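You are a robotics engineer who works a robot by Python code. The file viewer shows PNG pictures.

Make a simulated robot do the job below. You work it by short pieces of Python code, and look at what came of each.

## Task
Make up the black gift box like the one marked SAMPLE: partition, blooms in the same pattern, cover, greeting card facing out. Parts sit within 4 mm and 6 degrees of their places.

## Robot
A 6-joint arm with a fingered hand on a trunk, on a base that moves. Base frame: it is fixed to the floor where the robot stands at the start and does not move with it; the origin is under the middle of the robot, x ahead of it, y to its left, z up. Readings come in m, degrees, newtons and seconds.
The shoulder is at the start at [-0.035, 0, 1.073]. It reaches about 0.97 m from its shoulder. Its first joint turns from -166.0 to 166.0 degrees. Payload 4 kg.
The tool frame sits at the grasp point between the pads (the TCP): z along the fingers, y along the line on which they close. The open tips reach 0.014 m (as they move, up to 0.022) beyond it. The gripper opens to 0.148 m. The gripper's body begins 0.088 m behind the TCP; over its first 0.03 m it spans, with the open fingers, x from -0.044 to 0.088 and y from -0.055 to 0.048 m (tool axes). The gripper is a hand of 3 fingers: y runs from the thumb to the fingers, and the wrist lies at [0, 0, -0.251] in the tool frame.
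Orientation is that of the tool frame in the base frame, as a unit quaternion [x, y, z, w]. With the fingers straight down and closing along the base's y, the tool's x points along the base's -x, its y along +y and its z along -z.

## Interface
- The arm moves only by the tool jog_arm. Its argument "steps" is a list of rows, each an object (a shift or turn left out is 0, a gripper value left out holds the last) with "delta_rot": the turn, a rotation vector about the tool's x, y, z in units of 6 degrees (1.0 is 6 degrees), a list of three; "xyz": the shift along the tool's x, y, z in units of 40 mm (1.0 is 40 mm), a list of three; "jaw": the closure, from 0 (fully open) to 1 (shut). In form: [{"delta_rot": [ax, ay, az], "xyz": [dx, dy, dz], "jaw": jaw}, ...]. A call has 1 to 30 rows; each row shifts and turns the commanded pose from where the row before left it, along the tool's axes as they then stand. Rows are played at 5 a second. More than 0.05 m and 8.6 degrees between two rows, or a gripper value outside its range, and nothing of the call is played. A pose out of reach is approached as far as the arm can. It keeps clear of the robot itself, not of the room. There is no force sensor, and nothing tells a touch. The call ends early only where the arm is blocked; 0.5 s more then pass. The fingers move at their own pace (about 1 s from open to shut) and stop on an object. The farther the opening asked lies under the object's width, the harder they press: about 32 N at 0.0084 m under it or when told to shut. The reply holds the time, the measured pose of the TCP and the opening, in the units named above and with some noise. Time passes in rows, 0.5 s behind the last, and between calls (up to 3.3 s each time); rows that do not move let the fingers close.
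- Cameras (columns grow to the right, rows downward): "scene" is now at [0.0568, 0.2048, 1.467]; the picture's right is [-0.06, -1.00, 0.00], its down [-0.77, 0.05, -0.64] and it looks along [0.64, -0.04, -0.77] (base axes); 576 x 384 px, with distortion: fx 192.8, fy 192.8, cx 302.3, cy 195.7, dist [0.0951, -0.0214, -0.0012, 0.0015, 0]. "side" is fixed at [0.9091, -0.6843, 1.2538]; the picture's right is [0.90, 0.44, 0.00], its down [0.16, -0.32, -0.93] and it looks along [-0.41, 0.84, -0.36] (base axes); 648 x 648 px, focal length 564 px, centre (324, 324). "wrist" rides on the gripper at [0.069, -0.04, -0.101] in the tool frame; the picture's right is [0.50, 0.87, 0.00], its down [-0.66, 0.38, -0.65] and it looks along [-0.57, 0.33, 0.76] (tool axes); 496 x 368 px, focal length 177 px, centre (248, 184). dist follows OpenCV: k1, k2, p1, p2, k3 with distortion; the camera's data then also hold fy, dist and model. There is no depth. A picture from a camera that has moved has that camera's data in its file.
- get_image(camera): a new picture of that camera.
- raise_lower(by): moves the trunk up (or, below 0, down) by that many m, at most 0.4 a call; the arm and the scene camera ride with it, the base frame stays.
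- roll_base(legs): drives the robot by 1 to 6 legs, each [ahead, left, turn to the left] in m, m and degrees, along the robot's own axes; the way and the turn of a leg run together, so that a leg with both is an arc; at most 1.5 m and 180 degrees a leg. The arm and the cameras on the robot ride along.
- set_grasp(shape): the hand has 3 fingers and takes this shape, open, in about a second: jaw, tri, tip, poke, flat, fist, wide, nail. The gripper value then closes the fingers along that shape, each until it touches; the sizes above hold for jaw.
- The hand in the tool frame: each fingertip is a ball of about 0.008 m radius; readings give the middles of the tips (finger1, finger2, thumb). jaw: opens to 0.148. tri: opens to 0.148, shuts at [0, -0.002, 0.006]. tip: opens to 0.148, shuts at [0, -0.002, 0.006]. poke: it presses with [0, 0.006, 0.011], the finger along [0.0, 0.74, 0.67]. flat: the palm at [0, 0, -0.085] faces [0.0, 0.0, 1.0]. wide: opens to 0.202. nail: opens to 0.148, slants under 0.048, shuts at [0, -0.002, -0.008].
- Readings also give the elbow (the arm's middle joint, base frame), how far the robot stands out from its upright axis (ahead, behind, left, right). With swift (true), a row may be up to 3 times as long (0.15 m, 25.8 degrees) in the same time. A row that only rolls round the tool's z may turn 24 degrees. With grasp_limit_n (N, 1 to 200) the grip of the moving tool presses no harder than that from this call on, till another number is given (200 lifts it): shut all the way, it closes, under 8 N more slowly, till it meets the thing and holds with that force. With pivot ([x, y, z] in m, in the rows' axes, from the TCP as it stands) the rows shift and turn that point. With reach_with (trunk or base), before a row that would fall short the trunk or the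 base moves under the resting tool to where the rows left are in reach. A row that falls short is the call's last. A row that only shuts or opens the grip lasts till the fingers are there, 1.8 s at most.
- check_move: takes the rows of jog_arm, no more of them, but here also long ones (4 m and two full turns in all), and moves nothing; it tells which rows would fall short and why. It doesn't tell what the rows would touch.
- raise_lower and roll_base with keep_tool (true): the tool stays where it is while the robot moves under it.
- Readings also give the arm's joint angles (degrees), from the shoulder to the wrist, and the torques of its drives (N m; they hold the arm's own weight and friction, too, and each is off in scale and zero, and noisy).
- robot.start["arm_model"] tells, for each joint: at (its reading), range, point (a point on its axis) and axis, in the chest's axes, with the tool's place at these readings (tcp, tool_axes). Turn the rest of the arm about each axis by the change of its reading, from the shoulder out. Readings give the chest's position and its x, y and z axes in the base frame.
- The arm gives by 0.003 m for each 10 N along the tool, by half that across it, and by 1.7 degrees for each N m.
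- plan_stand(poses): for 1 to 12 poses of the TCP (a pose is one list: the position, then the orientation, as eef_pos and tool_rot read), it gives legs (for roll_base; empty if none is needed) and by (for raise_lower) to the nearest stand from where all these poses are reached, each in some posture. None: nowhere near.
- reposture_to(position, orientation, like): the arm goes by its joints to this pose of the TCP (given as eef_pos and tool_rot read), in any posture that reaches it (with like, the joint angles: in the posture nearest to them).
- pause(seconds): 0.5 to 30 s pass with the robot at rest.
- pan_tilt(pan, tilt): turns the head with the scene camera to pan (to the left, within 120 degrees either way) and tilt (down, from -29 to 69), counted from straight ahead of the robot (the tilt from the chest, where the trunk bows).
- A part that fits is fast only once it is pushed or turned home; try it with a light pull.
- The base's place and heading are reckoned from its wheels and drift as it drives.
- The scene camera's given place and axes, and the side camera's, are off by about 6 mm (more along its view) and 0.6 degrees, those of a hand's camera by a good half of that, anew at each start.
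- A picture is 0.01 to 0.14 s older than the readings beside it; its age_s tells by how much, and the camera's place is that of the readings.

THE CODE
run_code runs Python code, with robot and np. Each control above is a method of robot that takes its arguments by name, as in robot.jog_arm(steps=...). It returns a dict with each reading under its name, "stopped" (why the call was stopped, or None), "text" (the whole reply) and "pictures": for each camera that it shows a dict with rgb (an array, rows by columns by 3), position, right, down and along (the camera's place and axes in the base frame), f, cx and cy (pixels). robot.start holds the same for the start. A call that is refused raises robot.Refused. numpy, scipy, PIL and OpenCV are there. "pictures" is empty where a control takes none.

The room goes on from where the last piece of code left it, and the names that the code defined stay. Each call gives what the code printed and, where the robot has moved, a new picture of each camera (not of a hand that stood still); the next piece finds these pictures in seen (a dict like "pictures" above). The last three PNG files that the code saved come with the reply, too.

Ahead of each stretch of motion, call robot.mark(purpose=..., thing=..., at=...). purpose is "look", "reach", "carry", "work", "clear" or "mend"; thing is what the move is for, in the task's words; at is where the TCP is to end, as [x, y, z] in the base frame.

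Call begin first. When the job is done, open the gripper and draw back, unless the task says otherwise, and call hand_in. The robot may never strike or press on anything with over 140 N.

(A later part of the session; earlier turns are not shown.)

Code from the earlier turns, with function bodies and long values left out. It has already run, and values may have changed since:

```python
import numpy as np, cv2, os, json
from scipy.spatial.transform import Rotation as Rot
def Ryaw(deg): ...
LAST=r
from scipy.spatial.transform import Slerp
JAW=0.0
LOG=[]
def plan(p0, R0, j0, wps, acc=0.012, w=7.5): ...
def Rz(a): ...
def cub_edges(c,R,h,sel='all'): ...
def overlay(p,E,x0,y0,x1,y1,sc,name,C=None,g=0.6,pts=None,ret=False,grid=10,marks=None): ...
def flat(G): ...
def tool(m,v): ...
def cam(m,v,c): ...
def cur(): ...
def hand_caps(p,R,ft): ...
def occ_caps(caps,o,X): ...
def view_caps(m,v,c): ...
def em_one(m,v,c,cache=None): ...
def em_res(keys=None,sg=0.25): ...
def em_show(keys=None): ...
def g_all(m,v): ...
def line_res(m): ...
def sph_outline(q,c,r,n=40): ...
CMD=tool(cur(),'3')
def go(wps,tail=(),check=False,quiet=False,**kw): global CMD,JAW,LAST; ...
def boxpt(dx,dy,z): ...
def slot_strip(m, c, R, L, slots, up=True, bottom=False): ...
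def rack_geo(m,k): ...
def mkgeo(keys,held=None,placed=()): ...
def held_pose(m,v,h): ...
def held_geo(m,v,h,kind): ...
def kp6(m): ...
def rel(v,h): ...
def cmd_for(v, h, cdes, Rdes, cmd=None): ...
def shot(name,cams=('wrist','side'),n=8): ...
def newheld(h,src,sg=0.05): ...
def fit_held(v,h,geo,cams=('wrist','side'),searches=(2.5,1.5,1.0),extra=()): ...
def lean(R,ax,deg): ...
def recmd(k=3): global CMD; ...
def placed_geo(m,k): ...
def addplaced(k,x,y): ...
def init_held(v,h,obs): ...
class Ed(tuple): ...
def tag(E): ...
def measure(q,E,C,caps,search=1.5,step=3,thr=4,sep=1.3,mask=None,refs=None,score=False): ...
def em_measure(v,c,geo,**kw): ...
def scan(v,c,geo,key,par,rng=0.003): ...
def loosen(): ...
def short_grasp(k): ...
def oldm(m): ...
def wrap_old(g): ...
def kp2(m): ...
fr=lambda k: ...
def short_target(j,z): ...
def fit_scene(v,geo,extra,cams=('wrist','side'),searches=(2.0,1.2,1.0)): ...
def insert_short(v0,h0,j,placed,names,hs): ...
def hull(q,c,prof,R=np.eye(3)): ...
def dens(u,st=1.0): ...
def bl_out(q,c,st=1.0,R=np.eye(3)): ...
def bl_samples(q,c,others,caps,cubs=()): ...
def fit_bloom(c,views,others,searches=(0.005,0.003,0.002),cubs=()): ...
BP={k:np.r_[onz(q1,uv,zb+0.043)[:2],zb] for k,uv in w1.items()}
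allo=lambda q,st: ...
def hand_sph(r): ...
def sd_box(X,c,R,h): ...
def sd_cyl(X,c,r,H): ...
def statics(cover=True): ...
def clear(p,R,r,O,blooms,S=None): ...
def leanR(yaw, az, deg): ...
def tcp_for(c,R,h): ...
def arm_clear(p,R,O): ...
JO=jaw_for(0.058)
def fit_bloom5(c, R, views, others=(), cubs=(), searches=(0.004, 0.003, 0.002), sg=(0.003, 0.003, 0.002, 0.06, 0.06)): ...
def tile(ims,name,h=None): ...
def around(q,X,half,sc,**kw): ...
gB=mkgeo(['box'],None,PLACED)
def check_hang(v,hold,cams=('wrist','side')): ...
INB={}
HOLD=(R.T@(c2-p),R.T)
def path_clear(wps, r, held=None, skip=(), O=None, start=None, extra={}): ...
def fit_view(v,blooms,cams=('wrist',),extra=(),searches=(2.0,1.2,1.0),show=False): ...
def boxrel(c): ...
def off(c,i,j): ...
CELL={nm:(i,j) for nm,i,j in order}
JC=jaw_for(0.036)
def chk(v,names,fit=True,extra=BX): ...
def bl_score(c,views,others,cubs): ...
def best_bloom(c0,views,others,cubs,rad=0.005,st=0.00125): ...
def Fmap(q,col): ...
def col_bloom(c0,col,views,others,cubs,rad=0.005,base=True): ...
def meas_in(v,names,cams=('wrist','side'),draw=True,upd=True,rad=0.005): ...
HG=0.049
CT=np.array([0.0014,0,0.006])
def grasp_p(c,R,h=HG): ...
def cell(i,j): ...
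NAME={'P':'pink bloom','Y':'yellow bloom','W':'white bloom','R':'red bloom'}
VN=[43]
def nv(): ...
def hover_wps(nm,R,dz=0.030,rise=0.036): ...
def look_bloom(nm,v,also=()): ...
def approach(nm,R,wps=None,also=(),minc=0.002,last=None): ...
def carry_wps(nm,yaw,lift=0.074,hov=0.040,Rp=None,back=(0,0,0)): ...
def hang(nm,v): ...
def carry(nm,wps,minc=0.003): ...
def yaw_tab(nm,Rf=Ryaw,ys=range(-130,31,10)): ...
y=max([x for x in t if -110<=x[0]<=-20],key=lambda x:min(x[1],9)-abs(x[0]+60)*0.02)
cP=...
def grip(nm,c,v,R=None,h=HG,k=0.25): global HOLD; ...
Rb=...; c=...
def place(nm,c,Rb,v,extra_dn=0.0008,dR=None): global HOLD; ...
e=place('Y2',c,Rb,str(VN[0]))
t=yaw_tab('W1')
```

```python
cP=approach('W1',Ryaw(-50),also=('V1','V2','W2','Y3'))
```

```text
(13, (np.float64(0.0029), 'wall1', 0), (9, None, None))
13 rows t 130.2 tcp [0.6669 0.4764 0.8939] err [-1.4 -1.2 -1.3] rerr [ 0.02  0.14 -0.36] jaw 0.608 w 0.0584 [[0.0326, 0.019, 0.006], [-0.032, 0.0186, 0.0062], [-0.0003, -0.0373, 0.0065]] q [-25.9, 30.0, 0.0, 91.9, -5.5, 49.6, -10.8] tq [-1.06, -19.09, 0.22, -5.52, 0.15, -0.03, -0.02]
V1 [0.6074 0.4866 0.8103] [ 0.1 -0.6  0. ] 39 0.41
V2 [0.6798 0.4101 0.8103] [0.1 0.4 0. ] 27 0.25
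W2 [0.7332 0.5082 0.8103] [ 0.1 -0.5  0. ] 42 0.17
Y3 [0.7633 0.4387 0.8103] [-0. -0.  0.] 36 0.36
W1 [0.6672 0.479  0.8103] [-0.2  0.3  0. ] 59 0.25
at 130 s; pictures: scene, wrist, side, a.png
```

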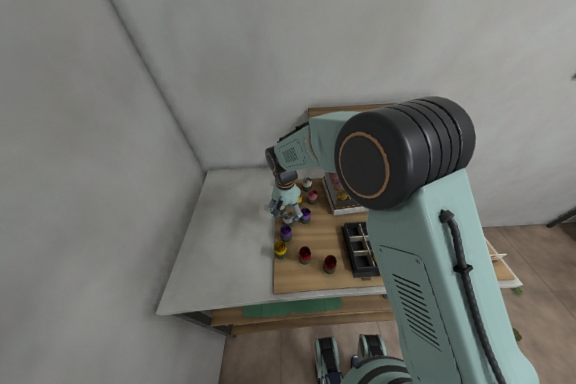

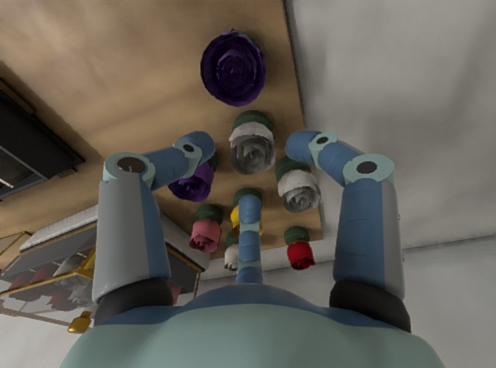

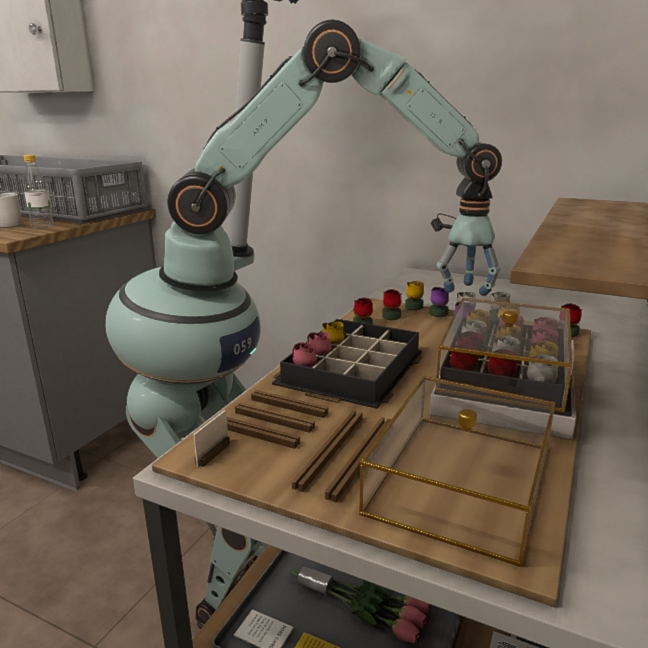

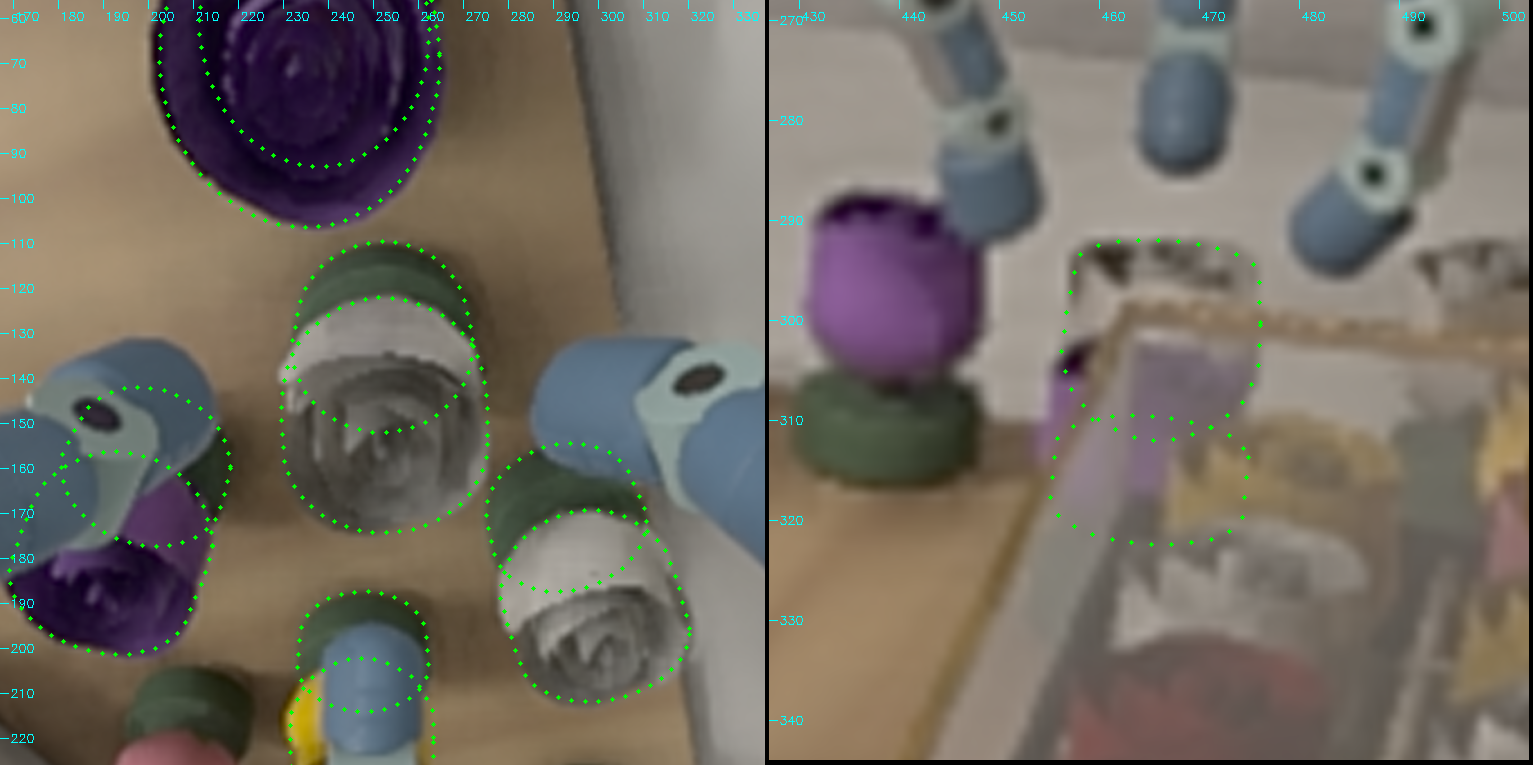

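```python
if grip('W1',cP,str(VN[0]),k=0.5):
    w=carry_wps('W1',-55);go(w,check=True);c,Rb=carry('W1',w)
```

```text
5 rows t 132.6 tcp [0.6681 0.4781 0.8647] err [-0.7 -0.4 -1.2] rerr [ 0.01  0.15 -0.36] jaw 0.757 w 0.0403 [[0.0243, 0.0135, 0.0051], [-0.0227, 0.0142, 0.0047], [0.0001, -0.0272, 0.0058]] q [-25.8, 32.8, 0.0, 92.3, -5.8, 46.4, -10.5] tq [-1.3, -19.69, -0.16, -6.2, 0.06, 0.04, -0.07]
foot in tool [ 0.0012 -0.      0.0545] radii [0.0278, 0.0268, 0.0272]
15 every row is in reach
fingertips at the last pose, as now bent (base frame): [[0.488, 0.262, 0.904], [0.515, 0.224, 0.904], [0.468, 0.219, 0.903]]
(15, (np.float64(0.0169), 'V1', 0), (np.float64(0.0066), 'wall1', 14))
15 rows t 136.0 tcp [0.4898 0.2337 0.9097] err [-0.8 -1.2 -0.6] rerr [ 0.21 -0.06  0.24] jaw 0.757 w 0.0402 [[0.0233, 0.0145, 0.006], [-0.0236, 0.0145, 0.0061], [0.0001, -0.0272, 0.0058]] q [2.2, 1.1, 0.0, 137.3, 1.1, 31.8, -38.6] tq [0.4, -9.91, -0.1, -4.31, 0.02, -0.12, -0.04]
53 wrist 368 mad 0.22 rms 0.44 | 53 side 155 mad 0.20 rms 0.29 | 
view 53 [-0.1  0.1 -0.2] [ 0.03 -0.13 -0.11]
{'bx': 0.5456, 'by': 0.154, 'ba': 0.0064}
foot [0.4897 0.2346 0.8554] axis [-0.2 -0.2] [50, 45] in tool [0.0007 0.0001 0.054 ]
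foot off [-0.4 -1.5] head off [-0.5 -1.7]
at 136 s; pictures: scene, wrist, side, a.png
```

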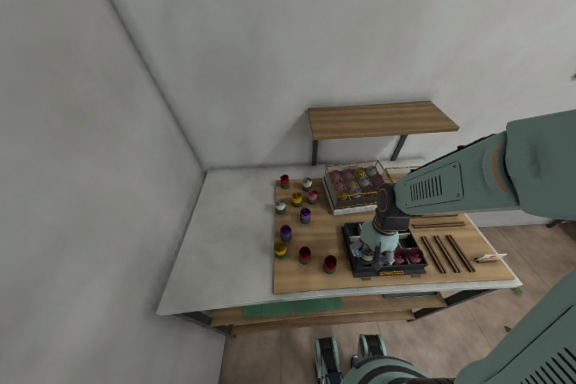

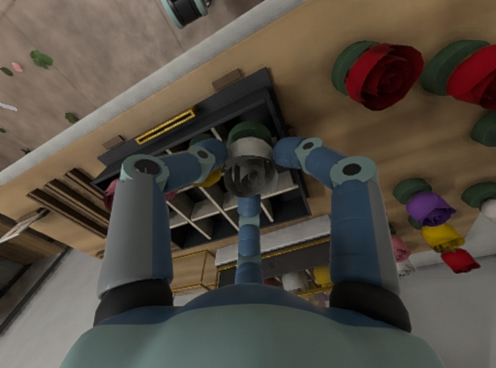

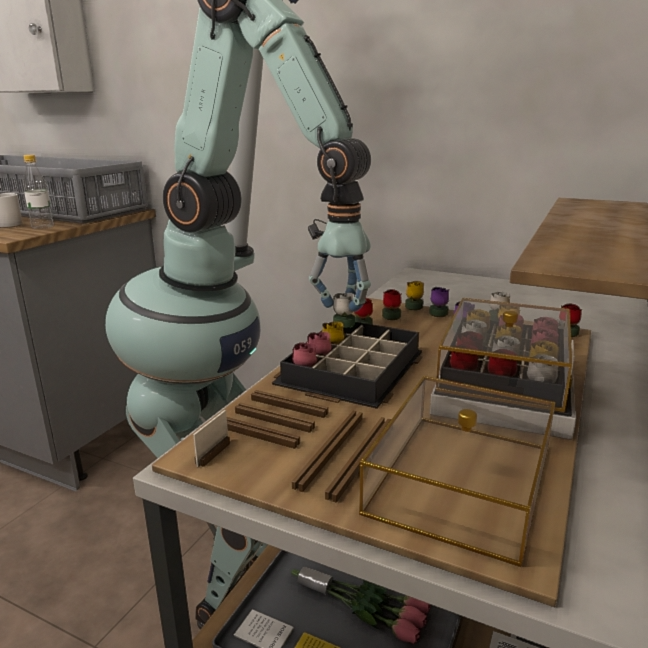

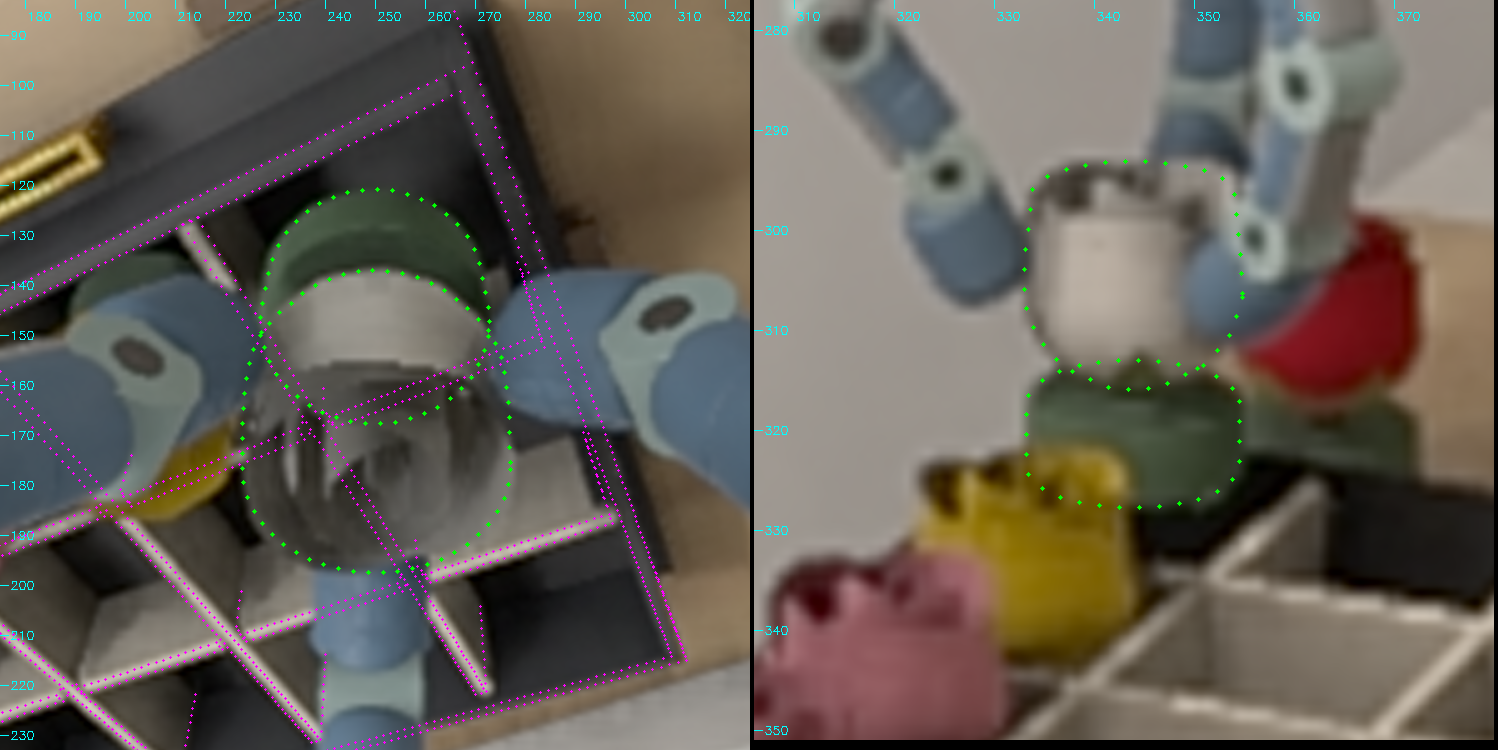

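```python
e=place('W1',c,Rb,str(VN[0]),extra_dn=0.0001);print(e)
O=statics()
for az,dg in((180,0),(180,4),(180,7),(160,7),(140,7)):
    R=leanR(-80,az,dg);g=grasp_p(BP['P2'],R)
    print(az,dg,[round(float(arm_clear(g-R[:,2]*d,R,O)[0])*1e3,1) for d in(0,0.03,0.05,0.075)])
    t=yaw_tab('P2',lambda y:leanR(y,az,dg))
```

```text
5 rows t 137.5 tcp [0.4901 0.2356 0.8705] err [-0.5 -0.2 -0.1] rerr [ 0.15 -0.11  0.23] jaw 0.757 w 0.0388 [[0.0235, 0.0157, 0.0056], [-0.0242, 0.0142, 0.007], [0.0001, -0.0272, 0.0058]] q [1.8, 7.2, 0.0, 138.7, 1.1, 24.3, -38.3] tq [1.11, -10.57, -0.16, -3.78, 0.16, 0.03, -0.02]
view 54 [ 0.  -0.8  0.2] [-0.03 -0.02 -0.  ]
foot off [-0.  -0.6] dz 0.9
1 rows t 138.7 tcp [0.4903 0.2352 0.8703] err [-0.3 -0.6 -0.2] rerr [ 0.17 -0.13  0.19] jaw 0.608 w 0.0581 [[0.032, 0.0173, 0.006], [-0.0312, 0.0178, 0.0062], [-0.0001, -0.0381, 0.0058]] q [1.9, 7.2, 0.0, 138.7, 1.2, 24.3, -38.4] tq [0.2, -11.16, -0.03, -4.2, 0.05, 0.02, 0.03]
55 wrist 345 mad 0.31 rms 0.39 | 55 side 159 mad 0.20 rms 0.31 | 
view 55 [ 0.1 -0.2  0.3] [-0.03 -0.02 -0.07]
{'bx': 0.5455, 'by': 0.1544, 'ba': 0.0046} tcp [0.4904 0.235  0.8706]
55 W1 colour [ 5.7 -2.1] 0.05 edge [ 5.6 -2.1] 51 0.3
5.980802621722272
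180 0 [3.5, 18.3, 34.0, 56.1]
[(-130, -2.3, 'shelf'), (-120, -2.4, 'shelf'), (-110, -2.7, 'shelf'), (-100, -2.9, 'shelf'), (-90, -3.1, 'shelf'), (-80, -3.3, 'shelf'), (-70, -3.6, 'shelf'), (-60, -5.8, 'Y3'), (-50, -7.1, 'Y3'), (-40, -5.9, 'Y3'), (-30, -4.3, 'shelf'), (-20, -4.4, 'shelf'), (-10, -4.4, 'shelf'), (0, -4.4, 'shelf'), (10, -4.4, 'shelf'), (20, -4.4, 'shelf'), (30, -4.3, 'shelf')]
180 4 [17.1, 33.4, 46.8, 67.4]
[(-130, 3.4, 'W3'), (-120, 1.6, 'sample'), (-110, 1.4, 'sample'), (-100, 3.0, 'sample'), (-90, 6.5, 'sample'), (-80, 4.7, 'Y3'), (-70, -1.9, 'Y3'), (-60, -6.0, 'Y3'), (-50, -7.6, 'Y3'), (-40, -6.3, 'Y3'), (-30, -2.5, 'Y3'), (-20, 1.2, 'W3'), (-10, 1.9, 'W3'), (0, 2.6, 'sample'), (10, 2.7, 'sample'), (20, 4.7, 'sample'), (30, 8.5, 'sample')]
180 7 [29.2, 43.9, 57.5, 76.9]
[(-130, 3.8, 'sample'), (-120, 1.8, 'sample'), (-110, 1.6, 'sample'), (-100, 3.3, 'sample'), (-90, 6.8, 'sample'), (-80, 4.5, 'Y3'), (-70, -1.9, 'Y3'), (-60, -6.2, 'Y3'), (-50, -8.0, 'Y3'), (-40, -6.7, 'Y3'), (-30, -2.8, 'Y3'), (-20, 3.9, 'W3'), (-10, 4.4, 'W3'), (0, 2.8, 'sample'), (10, 3.0, 'sample'), (20, 5.0, 'sample'), (30, 8.7, 'sample')]
160 7 [26.1, 41.8, 55.3, 75.7]
[(-130, 4.9, 'W3'), (-120, 3.7, 'sample'), (-110, 3.5, 'sample'), (-100, 5.2, 'sample'), (-90, 8.7, 'sample'), (-80, 3.4, 'Y3'), (-70, -3.6, 'Y3'), (-60, -7.4, 'Y3'), (-50, -9.2, 'Y3'), (-40, -8.5, 'Y3'), (-30, -3.7, 'Y3'), (-20, 3.1, 'W3'), (-10, 3.5, 'W3'), (0, 4.7, 'sample'), (10, 4.9, 'sample'), (20, 6.9, 'sample'), (30, 10.7, 'sample')]
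140 7 [20.6, 36.6, 50.7, 71.3]
[(-130, 3.6, 'W3'), (-120, 5.4, 'sample'), (-110, 5.2, 'sample'), (-100, 6.9, 'sample'), (-90, 10.4, 'sample'), (-80, 2.8, 'Y3'), (-70, -4.8, 'Y3'), (-60, -8.6, 'Y3'), (-50, -9.4, 'Y3'), (-40, -9.9, 'Y3'), (-30, -4.3, 'Y3'), (-20, 1.7, 'W3'), (-10, 2.0, 'W3'), (0, 5.5, 'W3'), (10, 6.6, 'sample'), (20, 8.6, 'sample'), (30, 11.0, 'Y3')]
at 139 s; pictures: scene, wrist, side, a.png
```

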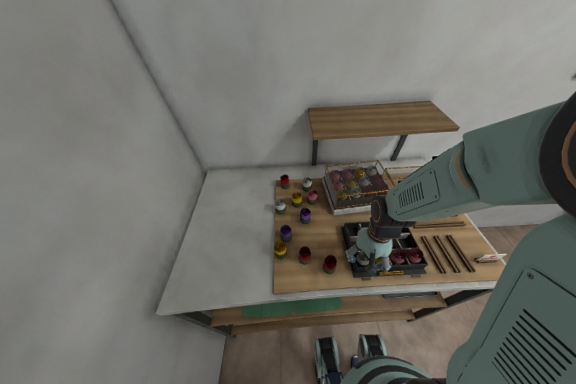

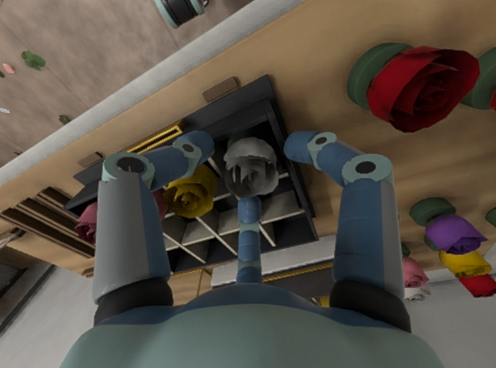

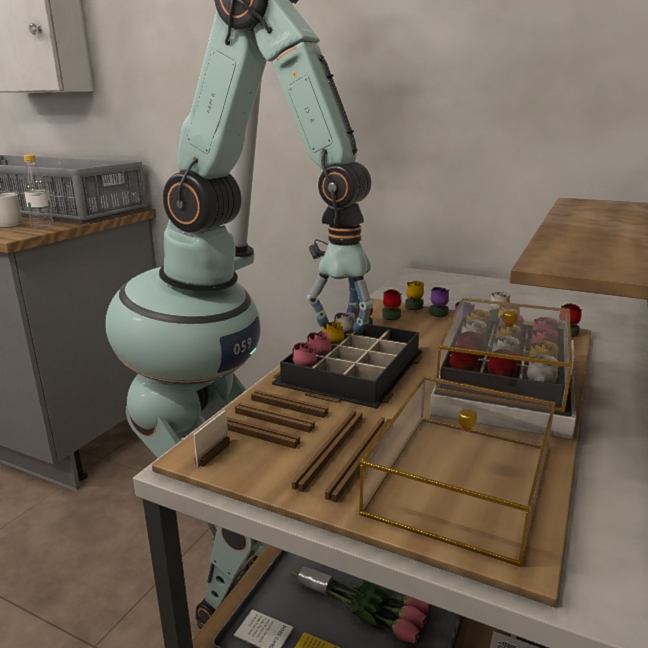

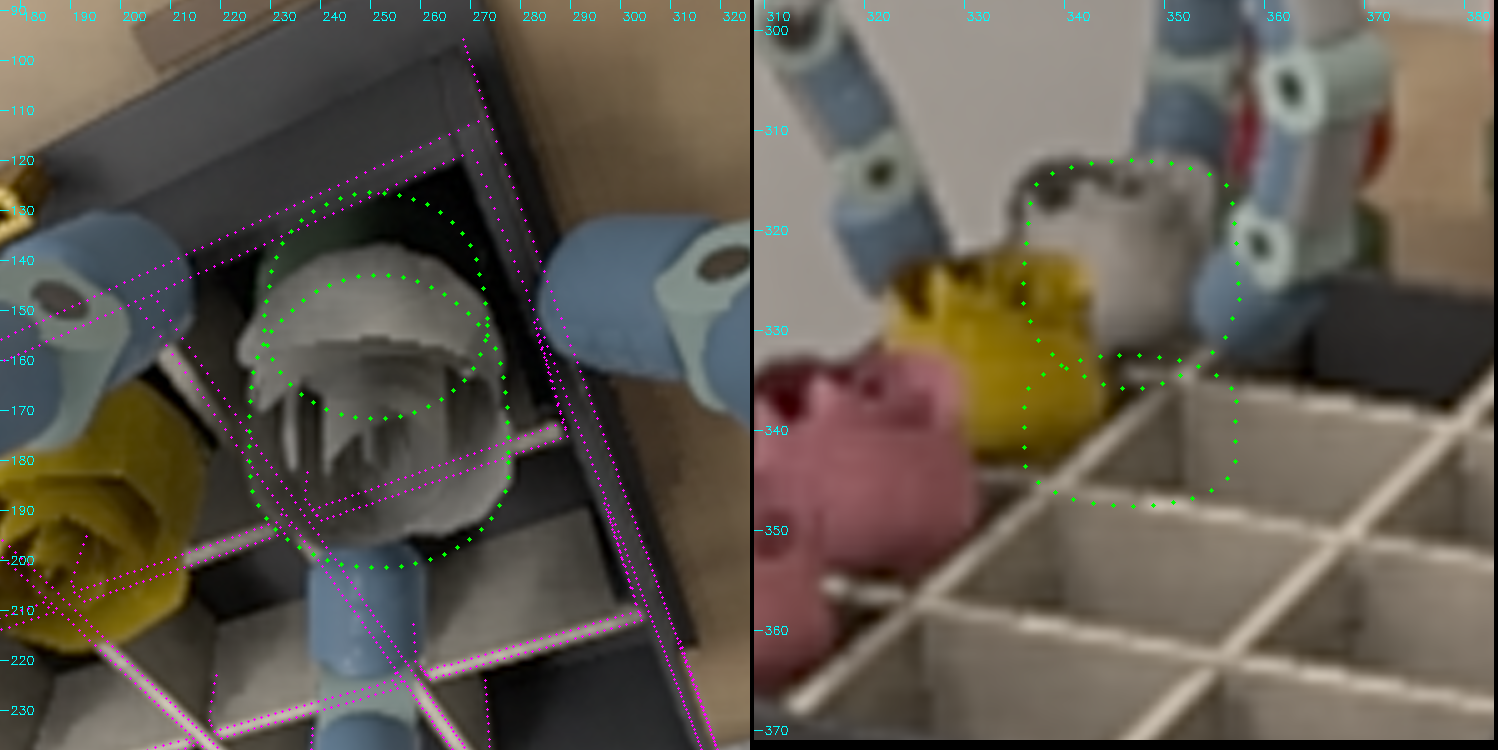

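```python
def meas_in(v,names,cams=('wrist','side'),draw=True,upd=True,rad=0.005):
    m=cur();vs=[(cam(m,v,cn),view_caps(m,v,cn)) for cn in cams];cubs=flat(gB(m,v))[0];res={}
    for nm in names:
        oth=[b for k,b in {**INB,**BP}.items() if k!=nm and np.linalg.norm(b-INB[nm])<0.13]
        if nm[0]=='W': c0,e0=INB[nm],0;ss=(0.003,0.002,0.0015,0.0012)
        else: c0,n0,e0=col_bloom(INB[nm],nm[0],vs,oth,cubs,rad,base=False);ss=(0.0015,0.0015,0.0012)
        c,n,e=fit_bloom(c0,vs,oth,cubs=cubs,searches=ss);print(v,nm,'colour',off(c0,*CELL[nm]),round(e0,2),'edge',off(c,*CELL[nm]),n,round(e,2));res[nm]=c
        if upd: INB[nm]=c
    if draw:
        C,E=flat(gB(m,v));c=res[names[-1]];pts=lambda q,s:np.concatenate([bl_out(q,res[k],s) for k in names])
        tile([around(vs[0][0],c+[0,0,.03],75,5,pts=pts(vs[0][0],3),E=E,C=C)]+[around(q,c+[0,0,.02],37,10,pts=pts(q,2)) for q,_ in vs[1:]],'a.png')
INB['W1']=cell(0,0);meas_in('55',['W1'])
def lean_tab(nm,cands,h=HG,pys=(-50,-47,-44,-41,-38)):
    O=statics();B={k:v for k,v in {**BP,**INB}.items() if k!=nm};Oh={k:v for k,v in O.items() if k!='shelf'}
    for y,az,dg in cands:
        R=leanR(y,az,dg);g=grasp_p(BP[nm],R,h);d,k=clear(g,R,0.037,O,B);ac,q,e=arm_clear(g,R,O);f=R.T@(BP[nm]-g);out=[]
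        for py in pys:
            Rp=Rz(np.radians(py-y))@R;p=cell(*CELL[nm])-Rp@f
            a=clear(p,Rp,0.037,Oh,{});b=clear(p,Rp,0.037,{},INB);out.append((py,round(float(a[0])*1e3,1),round(float(b[0])*1e3,1)))
        print((y,az,dg),'pick',round(float(d)*1e3,1),k,'arm',round(float(ac)*1e3,1),np.round(e,4),'place',out)
lean_tab('P2',[(y,az,dg) for y in(-90,20,26,32) for az,dg in((180,5),(165,5),(150,6))])
```

```text
55 W1 colour [0. 0.] 0 edge [ 0.6 -0.8] 57 0.18
(-90, 180, 5) pick 6.6 sample arm 21.3 0.0 place [(-50, -0.3, 6.0), (-47, -0.4, 8.1), (-44, -0.4, 10.1), (-41, -0.4, 9.9), (-38, -0.4, 8.0)]
(-90, 165, 5) pick 7.7 sample arm 20.0 0.0 place [(-50, -0.1, 5.8), (-47, -0.3, 8.0), (-44, -0.3, 10.1), (-41, -0.3, 9.3), (-38, -0.3, 7.4)]
(-90, 150, 6) pick 9.1 sample arm 20.7 0.0 place [(-50, -0.3, 5.5), (-47, -0.5, 7.8), (-44, -0.5, 9.9), (-41, -0.5, 8.6), (-38, -0.5, 6.6)]
(20, 180, 5) pick 4.8 sample arm 20.0 0.0 place [(-50, 4.1, 5.4), (-47, 4.0, 7.5), (-44, 4.0, 9.6), (-41, 3.9, 8.4), (-38, 3.7, 6.2)]
(20, 165, 5) pick 5.9 sample arm 18.7 0.0 place [(-50, 4.4, 5.6), (-47, 4.2, 7.7), (-44, 4.1, 9.7), (-41, 3.9, 8.6), (-38, 3.7, 6.4)]
(20, 150, 6) pick 7.3 sample arm 19.5 0.0 place [(-50, 4.0, 5.7), (-47, 3.8, 7.7), (-44, 3.7, 9.7), (-41, 3.5, 8.8), (-38, 3.3, 6.5)]
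(26, 180, 5) pick 6.9 sample arm 20.1 0.0 place [(-50, 4.4, 5.5), (-47, 4.3, 7.5), (-44, 4.1, 9.6), (-41, 3.9, 8.5), (-38, 3.7, 6.2)]
(26, 165, 5) pick 7.9 sample arm 18.8 0.0 place [(-50, 4.4, 5.7), (-47, 4.3, 7.7), (-44, 4.1, 9.8), (-41, 3.9, 8.7), (-38, 3.7, 6.5)]
(26, 150, 6) pick 9.4 sample arm 19.5 0.0 place [(-50, 4.1, 5.8), (-47, 4.0, 7.8), (-44, 3.8, 9.8), (-41, 3.6, 9.0), (-38, 3.4, 6.7)]
(32, 180, 5) pick 9.5 sample arm 20.1 0.0 place [(-50, 4.4, 5.6), (-47, 4.2, 7.6), (-44, 4.1, 9.7), (-41, 3.9, 8.6), (-38, 3.7, 6.3)]
(32, 165, 5) pick 10.2 Y3 arm 18.8 0.0 place [(-50, 4.5, 5.8), (-47, 4.4, 7.8), (-44, 4.2, 9.8), (-41, 4.0, 8.8), (-38, 3.8, 6.6)]
(32, 150, 6) pick 9.6 Y3 arm 19.5 0.0 place [(-50, 4.3, 5.8), (-47, 4.1, 7.8), (-44, 4.0, 9.8), (-41, 3.8, 9.1), (-38, 3.6, 6.8)]
at 139 s; pictures: a.png
```

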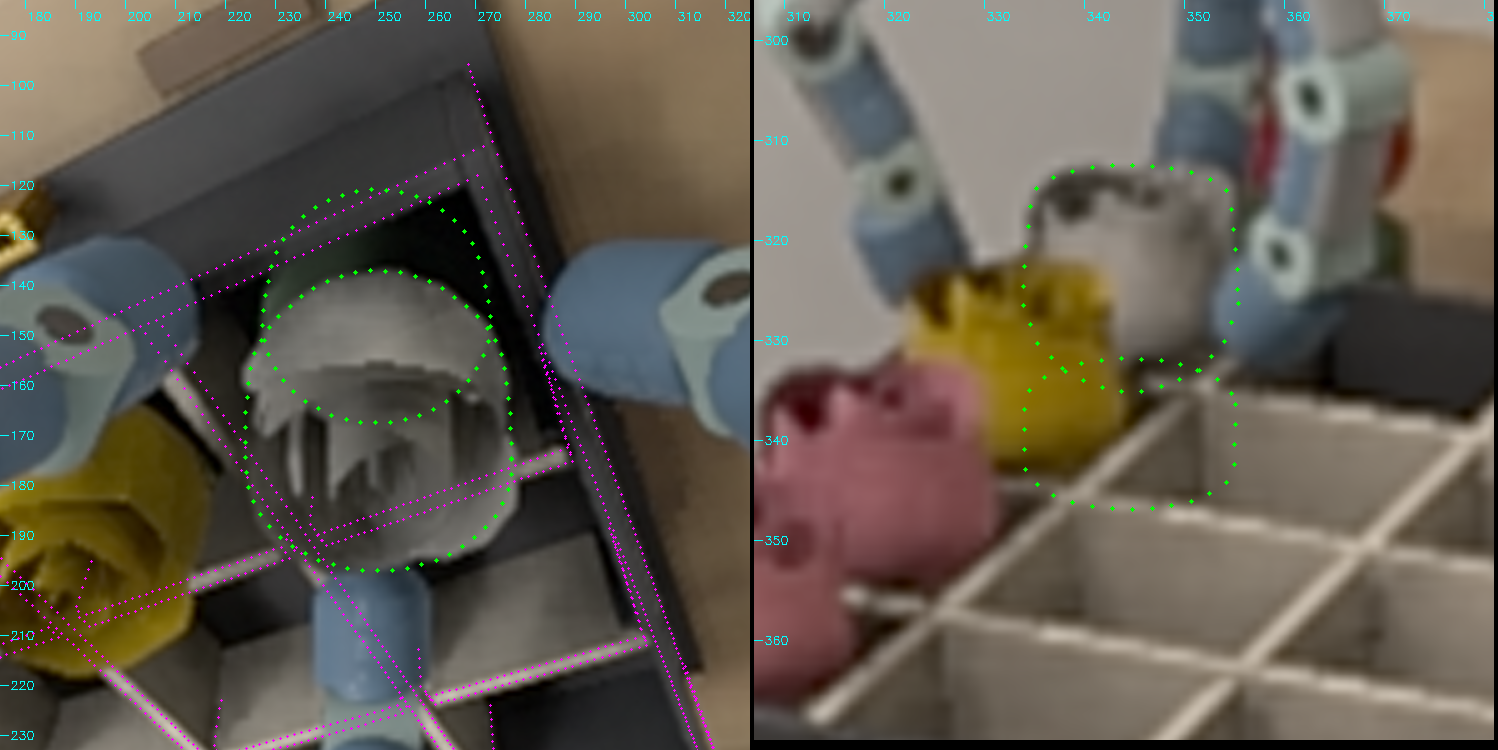

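```python
def path_arm(wps,start=None):
    O=statics();p,R=start or CMD;tr=plan(p,R,JAW,wps);a=[arm_clear(t[0],t[1],O) for t in tr]
    return round(float(min(x[0] for x in a))*1e3,1),max(float(np.max(x[2])) for x in a)
R=leanR(31,165,5);g=grasp_p(BP['P2'],R);h=g-R[:,2]*0.030
Rm_=Slerp([0,1],Rot.from_matrix([CMD[1],R]))(0.72).as_matrix()
w=[dict(p=CMD[0]+[0,0,0.036],v=0.02,b=0.012),dict(p=[0.665,0.378,0.915],R=Rm_,v=0.045,b=0.07),dict(p=h+[0,0.002,0.018],R=R,v=0.035,b=0.012),dict(p=h,v=0.018)]
O=statics();Oo={k:v for k,v in O.items() if k in('sample','sknob','shelf')}
print(path_clear(w,0.037),path_clear(w,0.037,O=Oo,skip=tuple(INB)),path_arm(w));go(w,check=True);
```

```text
(17, (np.float64(0.0026), 'wall1', 0), (9, None, None)) (17, (np.float64(0.0156), 'sample', 16), (9, None, None)) (35.2, 5.8703910927368e-09)
17 every row is in reach
fingertips at the last pose, as now bent (base frame): [[0.736, 0.372, 0.885], [0.79, 0.405, 0.889], [0.792, 0.341, 0.891]]
at 139 s; pictures: scene, wrist, side
```

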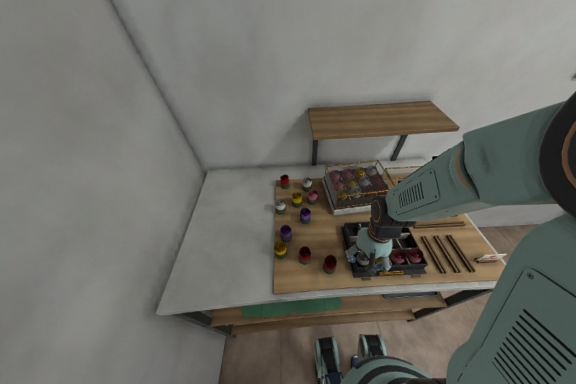

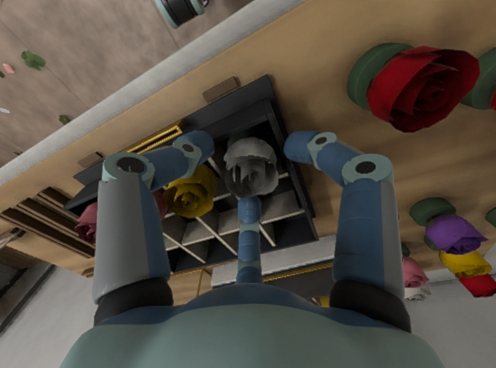

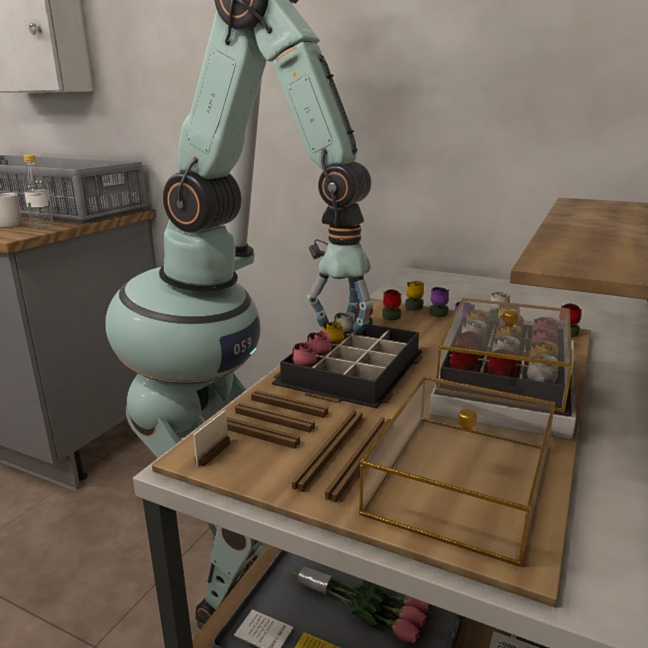

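```python
cP=approach('P2',R,wps=w,also=('Y3','W3','R3','V2'))
v=str(VN[0]);m=cur();q=cam(m,v,'wrist')
c_,R_,h_=statics()['sample'];E=cub_edges(c_,R_,h_-[0.0027,0.0027,0.002],'nobottom')
overlay(q,E,0,0,496,300,3,'b.png',grid=20)
```

```text
(17, (np.float64(0.0026), 'wall1', 0), (9, None, None))
17 rows t 142.5 tcp [0.7719 0.3732 0.8947] err [-0.4 -0.5 -0.5] rerr [ 0.1   0.02 -0.01] jaw 0.608 w 0.0576 [[0.032, 0.0173, 0.006], [-0.0312, 0.0178, 0.0062], [-0.0002, -0.0376, 0.0058]] q [-13.5, 35.7, 0.0, 79.6, -5.8, 51.0, -104.6] tq [-0.5, -21.42, -0.1, -6.46, -0.05, -0.11, 0.06]
Y3 [0.7639 0.4392 0.8103] [0.6 0.5 0. ] 46 0.3
W3 [0.8515 0.389  0.8103] [1.  1.1 0. ] 37 0.24
R3 [0.8757 0.4888 0.8103] [1.1 0.5 0. ] 40 0.32
V2 [0.68   0.4099 0.8103] [0.4 0.3 0. ] 44 0.17
P2 [0.7747 0.3722 0.8103] [0.6 0.1 0. ] 57 0.34
at 142 s; pictures: scene, wrist, side, a.png, b.png
```

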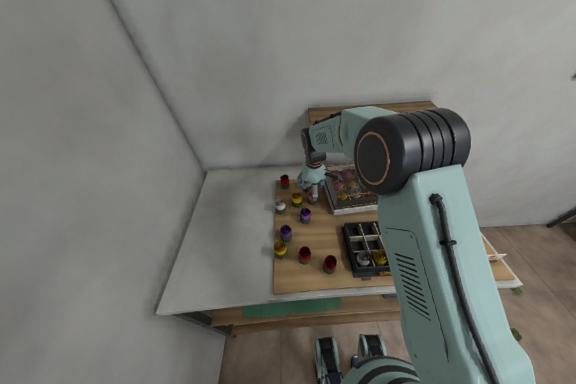

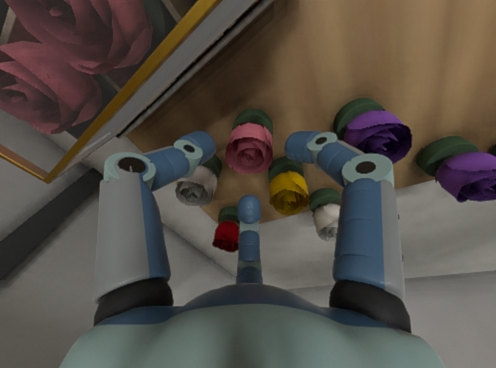

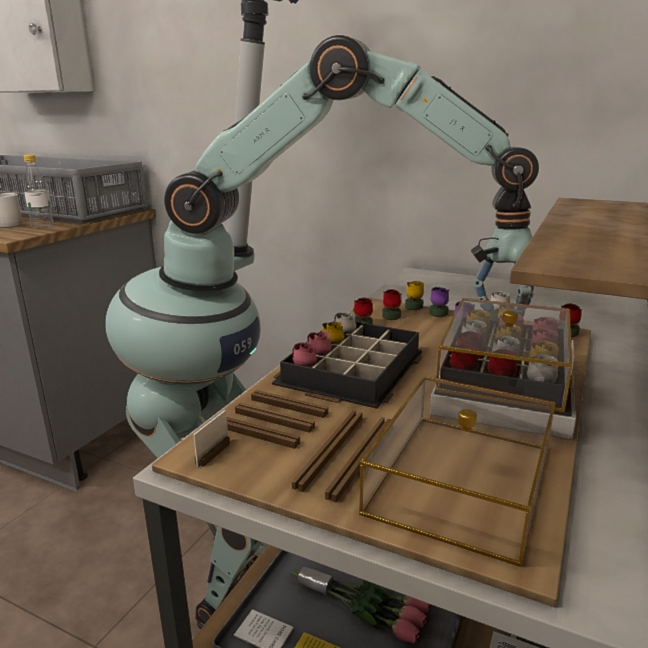

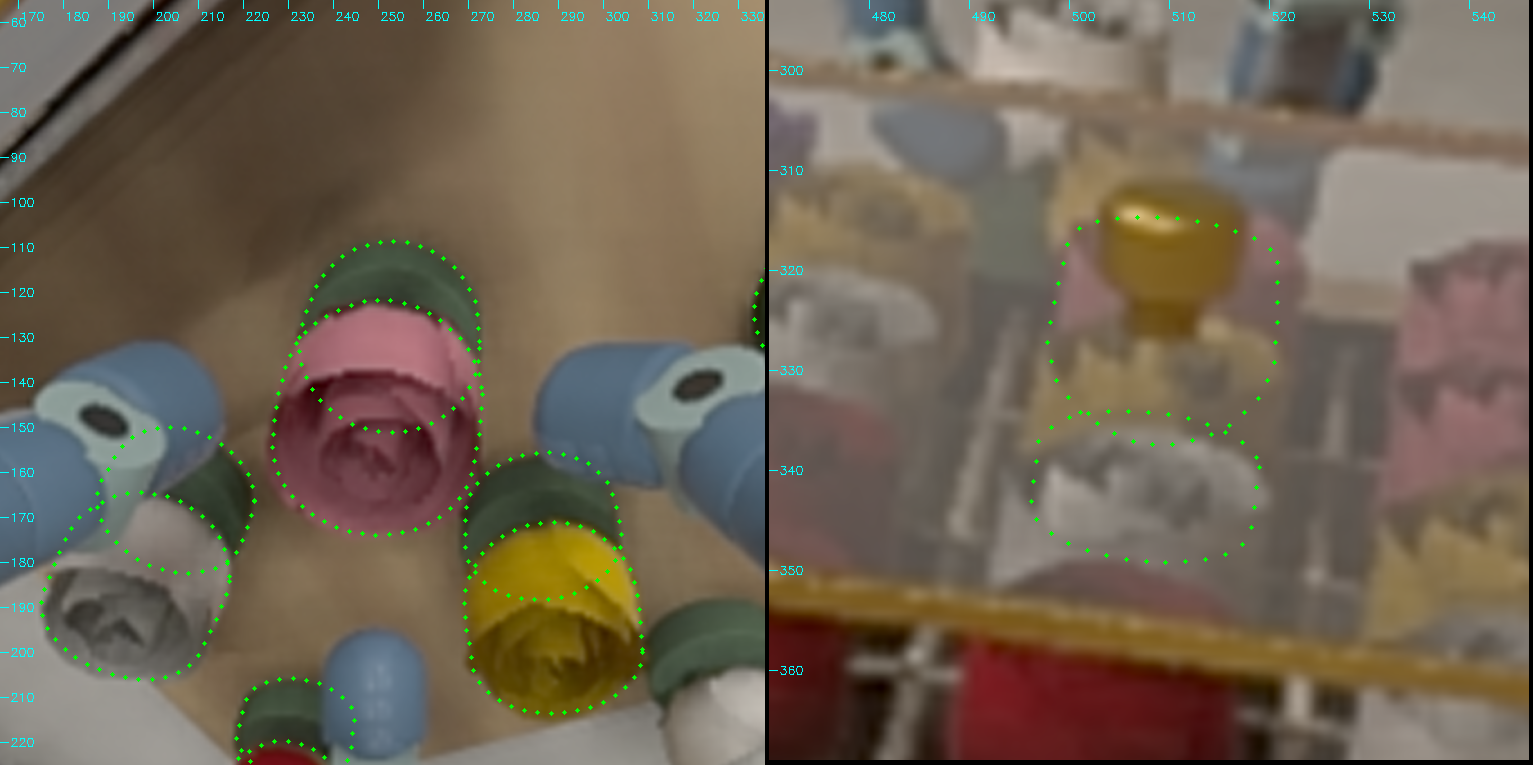

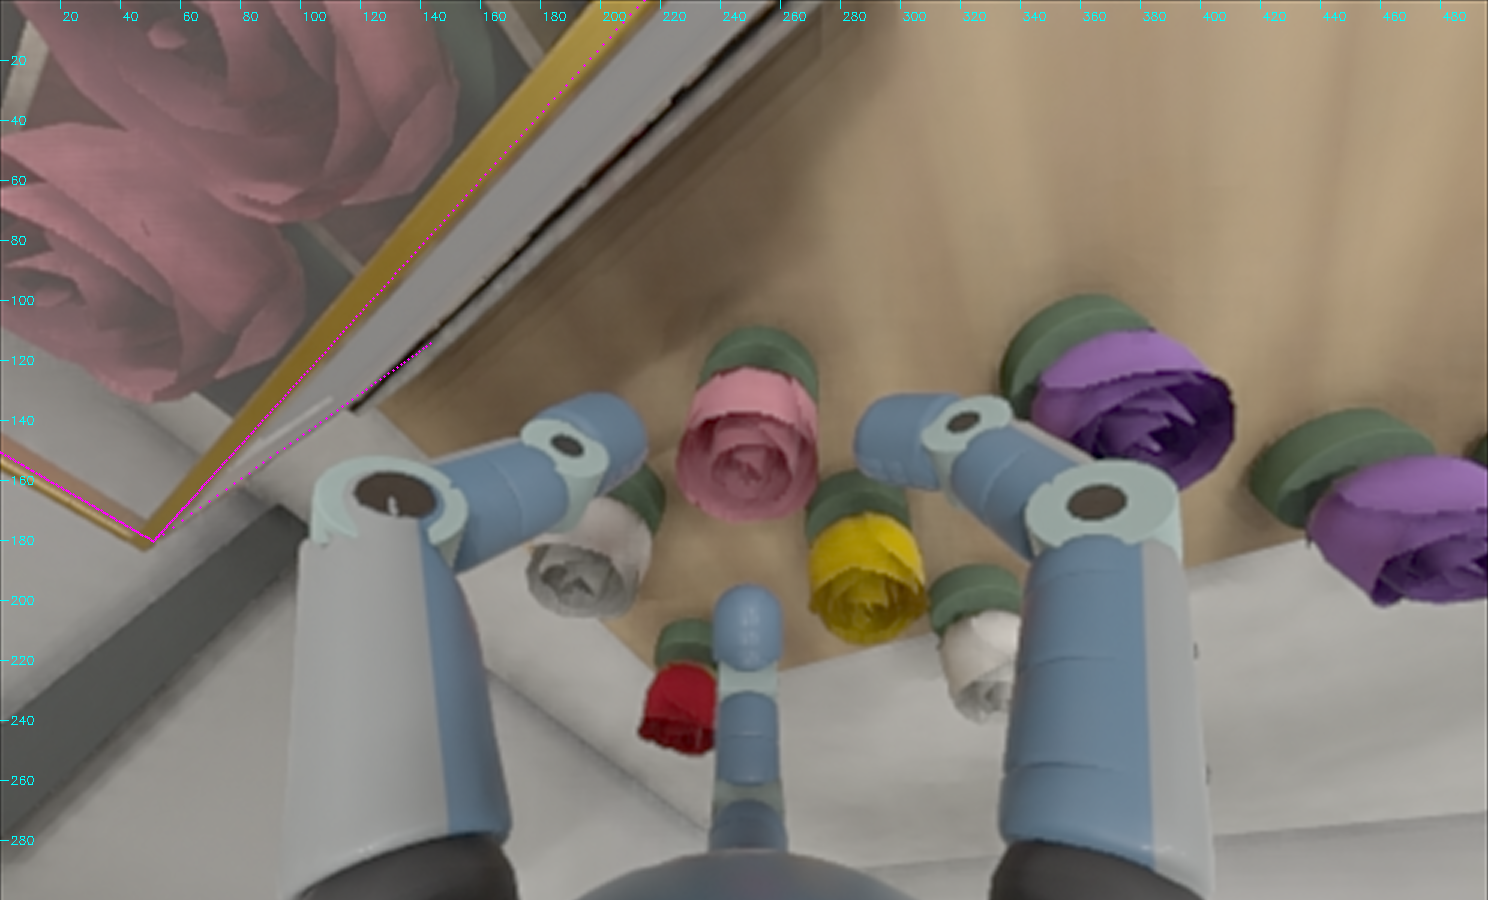

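```python
ok=grip('P2',cP,str(VN[0]),k=0.5);print(ok)
def carry_via(nm,dyaw,vias,lift=0.074,back=(0,0,0),hov=0.040,v=0.04,b=0.06):
    Rp=Rz(np.radians(dyaw))@CMD[1];tp=cell(*CELL[nm])-Rp@HOLD[0];top=CMD[0]+[0,0,lift]+np.array(back);end=np.r_[tp[:2],tp[2]+0.072]
    P=[top]+[np.r_[x,max(top[2],end[2])] if len(x)==2 else np.array(x) for x in vias]+[end];L=np.r_[0,np.cumsum(np.linalg.norm(np.diff(P,axis=0),axis=1))]
    return [dict(p=top,v=0.025,b=0.014)]+[dict(p=P[i],R=Rz(np.radians(dyaw*L[i]/L[-1]))@CMD[1],v=v,b=b if i<len(P)-1 else 0.014) for i in range(1,len(P))]+[dict(p=tp+[0,0,hov],v=0.018)]
w=carry_via('P2',-75,[(0.635,0.345)],back=(-0.006,0.003,0))
Oo={k:v for k,v in statics().items() if k in('sample','sknob','shelf')}
print(path_clear(w,0.027,held=HOLD,skip=('P2',)),path_clear(w,0.027,held=HOLD,O=Oo,skip=('P2',*INB)),path_arm(w))
```

```text
5 rows t 144.8 tcp [0.7753 0.3719 0.8653] err [-0.2 -1.4 -0.3] rerr [ 0.07 -0.07 -0.03] jaw 0.757 w 0.0408 [[0.024, 0.0143, 0.0042], [-0.0243, 0.0138, 0.0049], [0.0004, -0.0259, 0.0049]] q [-13.2, 38.5, 0.0, 79.6, -6.0, 48.0, -104.5] tq [-0.62, -22.38, -0.09, -6.44, 0.04, -0.1, 0.02]
foot in tool [0.0038 0.004  0.0547] radii [0.0279, 0.0279, 0.0259]
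True
(18, (np.float64(0.012199999999999999), 'Y3', 0), (np.float64(0.0068), 'wall3', 17)) (18, (np.float64(0.012199999999999999), 'Y3', 0), (np.float64(0.0228), 'Y3', 3)) (21.5, 3.840371997889332e-09)
at 145 s; pictures: scene, wrist, side
```

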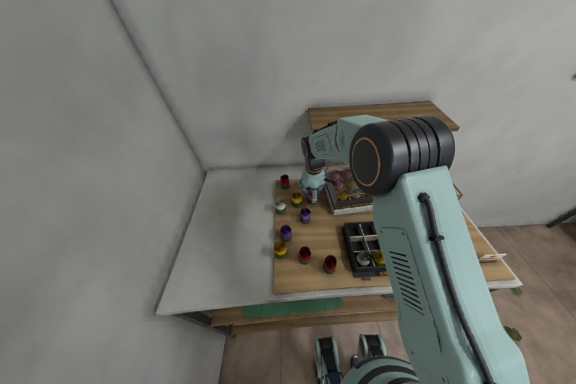

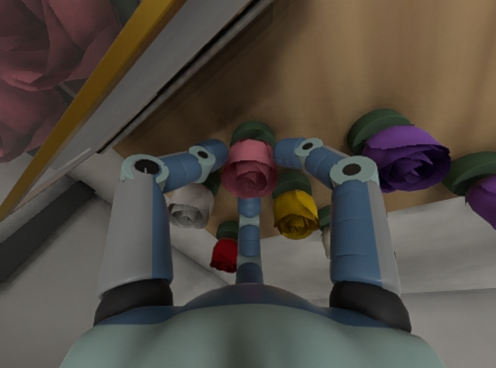

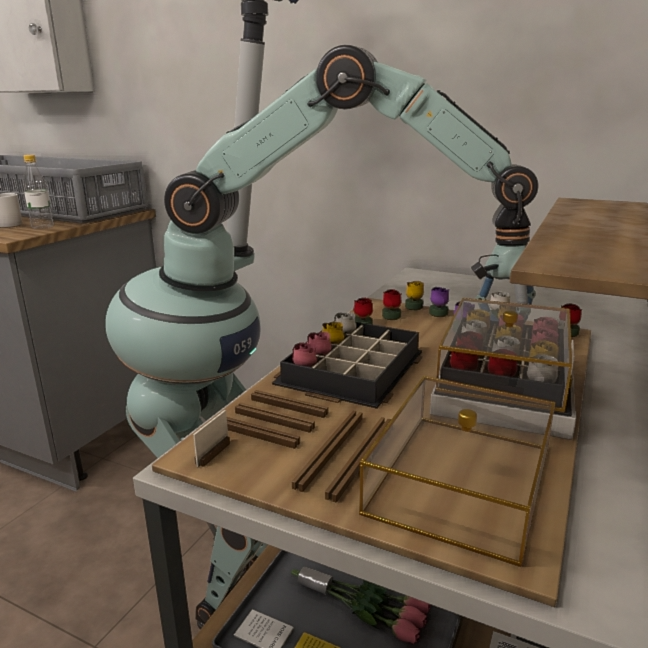

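```python
c,Rb=carry('P2',w)
```

```text
(18, (np.float64(0.012199999999999999), 'Y3', 0), (np.float64(0.0068), 'wall3', 17))
18 rows t 148.7 tcp [0.5457 0.0699 0.9103] err [-0.8 -1.3 -0.5] rerr [-0.1  -0.04 -0.07] jaw 0.757 w 0.0395 [[0.0235, 0.0129, 0.0049], [-0.0226, 0.0133, 0.0051], [-0.0002, -0.0267, 0.0061]] q [23.0, 11.6, 0.0, 121.8, -1.5, 35.6, -67.7] tq [1.3, -14.21, -0.04, -5.07, -0.11, -0.09, 0.0]
57 wrist 770 mad 0.32 rms 0.43 | 57 side 132 mad 0.18 rms 0.30 | 
view 57 [-0.1  0.1 -1.3] [ 0.13 -0.08 -0.06]
{'bx': 0.5455, 'by': 0.154, 'ba': 0.0059}
foot [0.5442 0.0697 0.8561] axis [2.4 0.2] [48, 54] in tool [0.0041 0.002  0.0527]
foot off [-1.8 -1.8] head off [ 0.  -1.6]
at 149 s; pictures: scene, wrist, side, a.png
```

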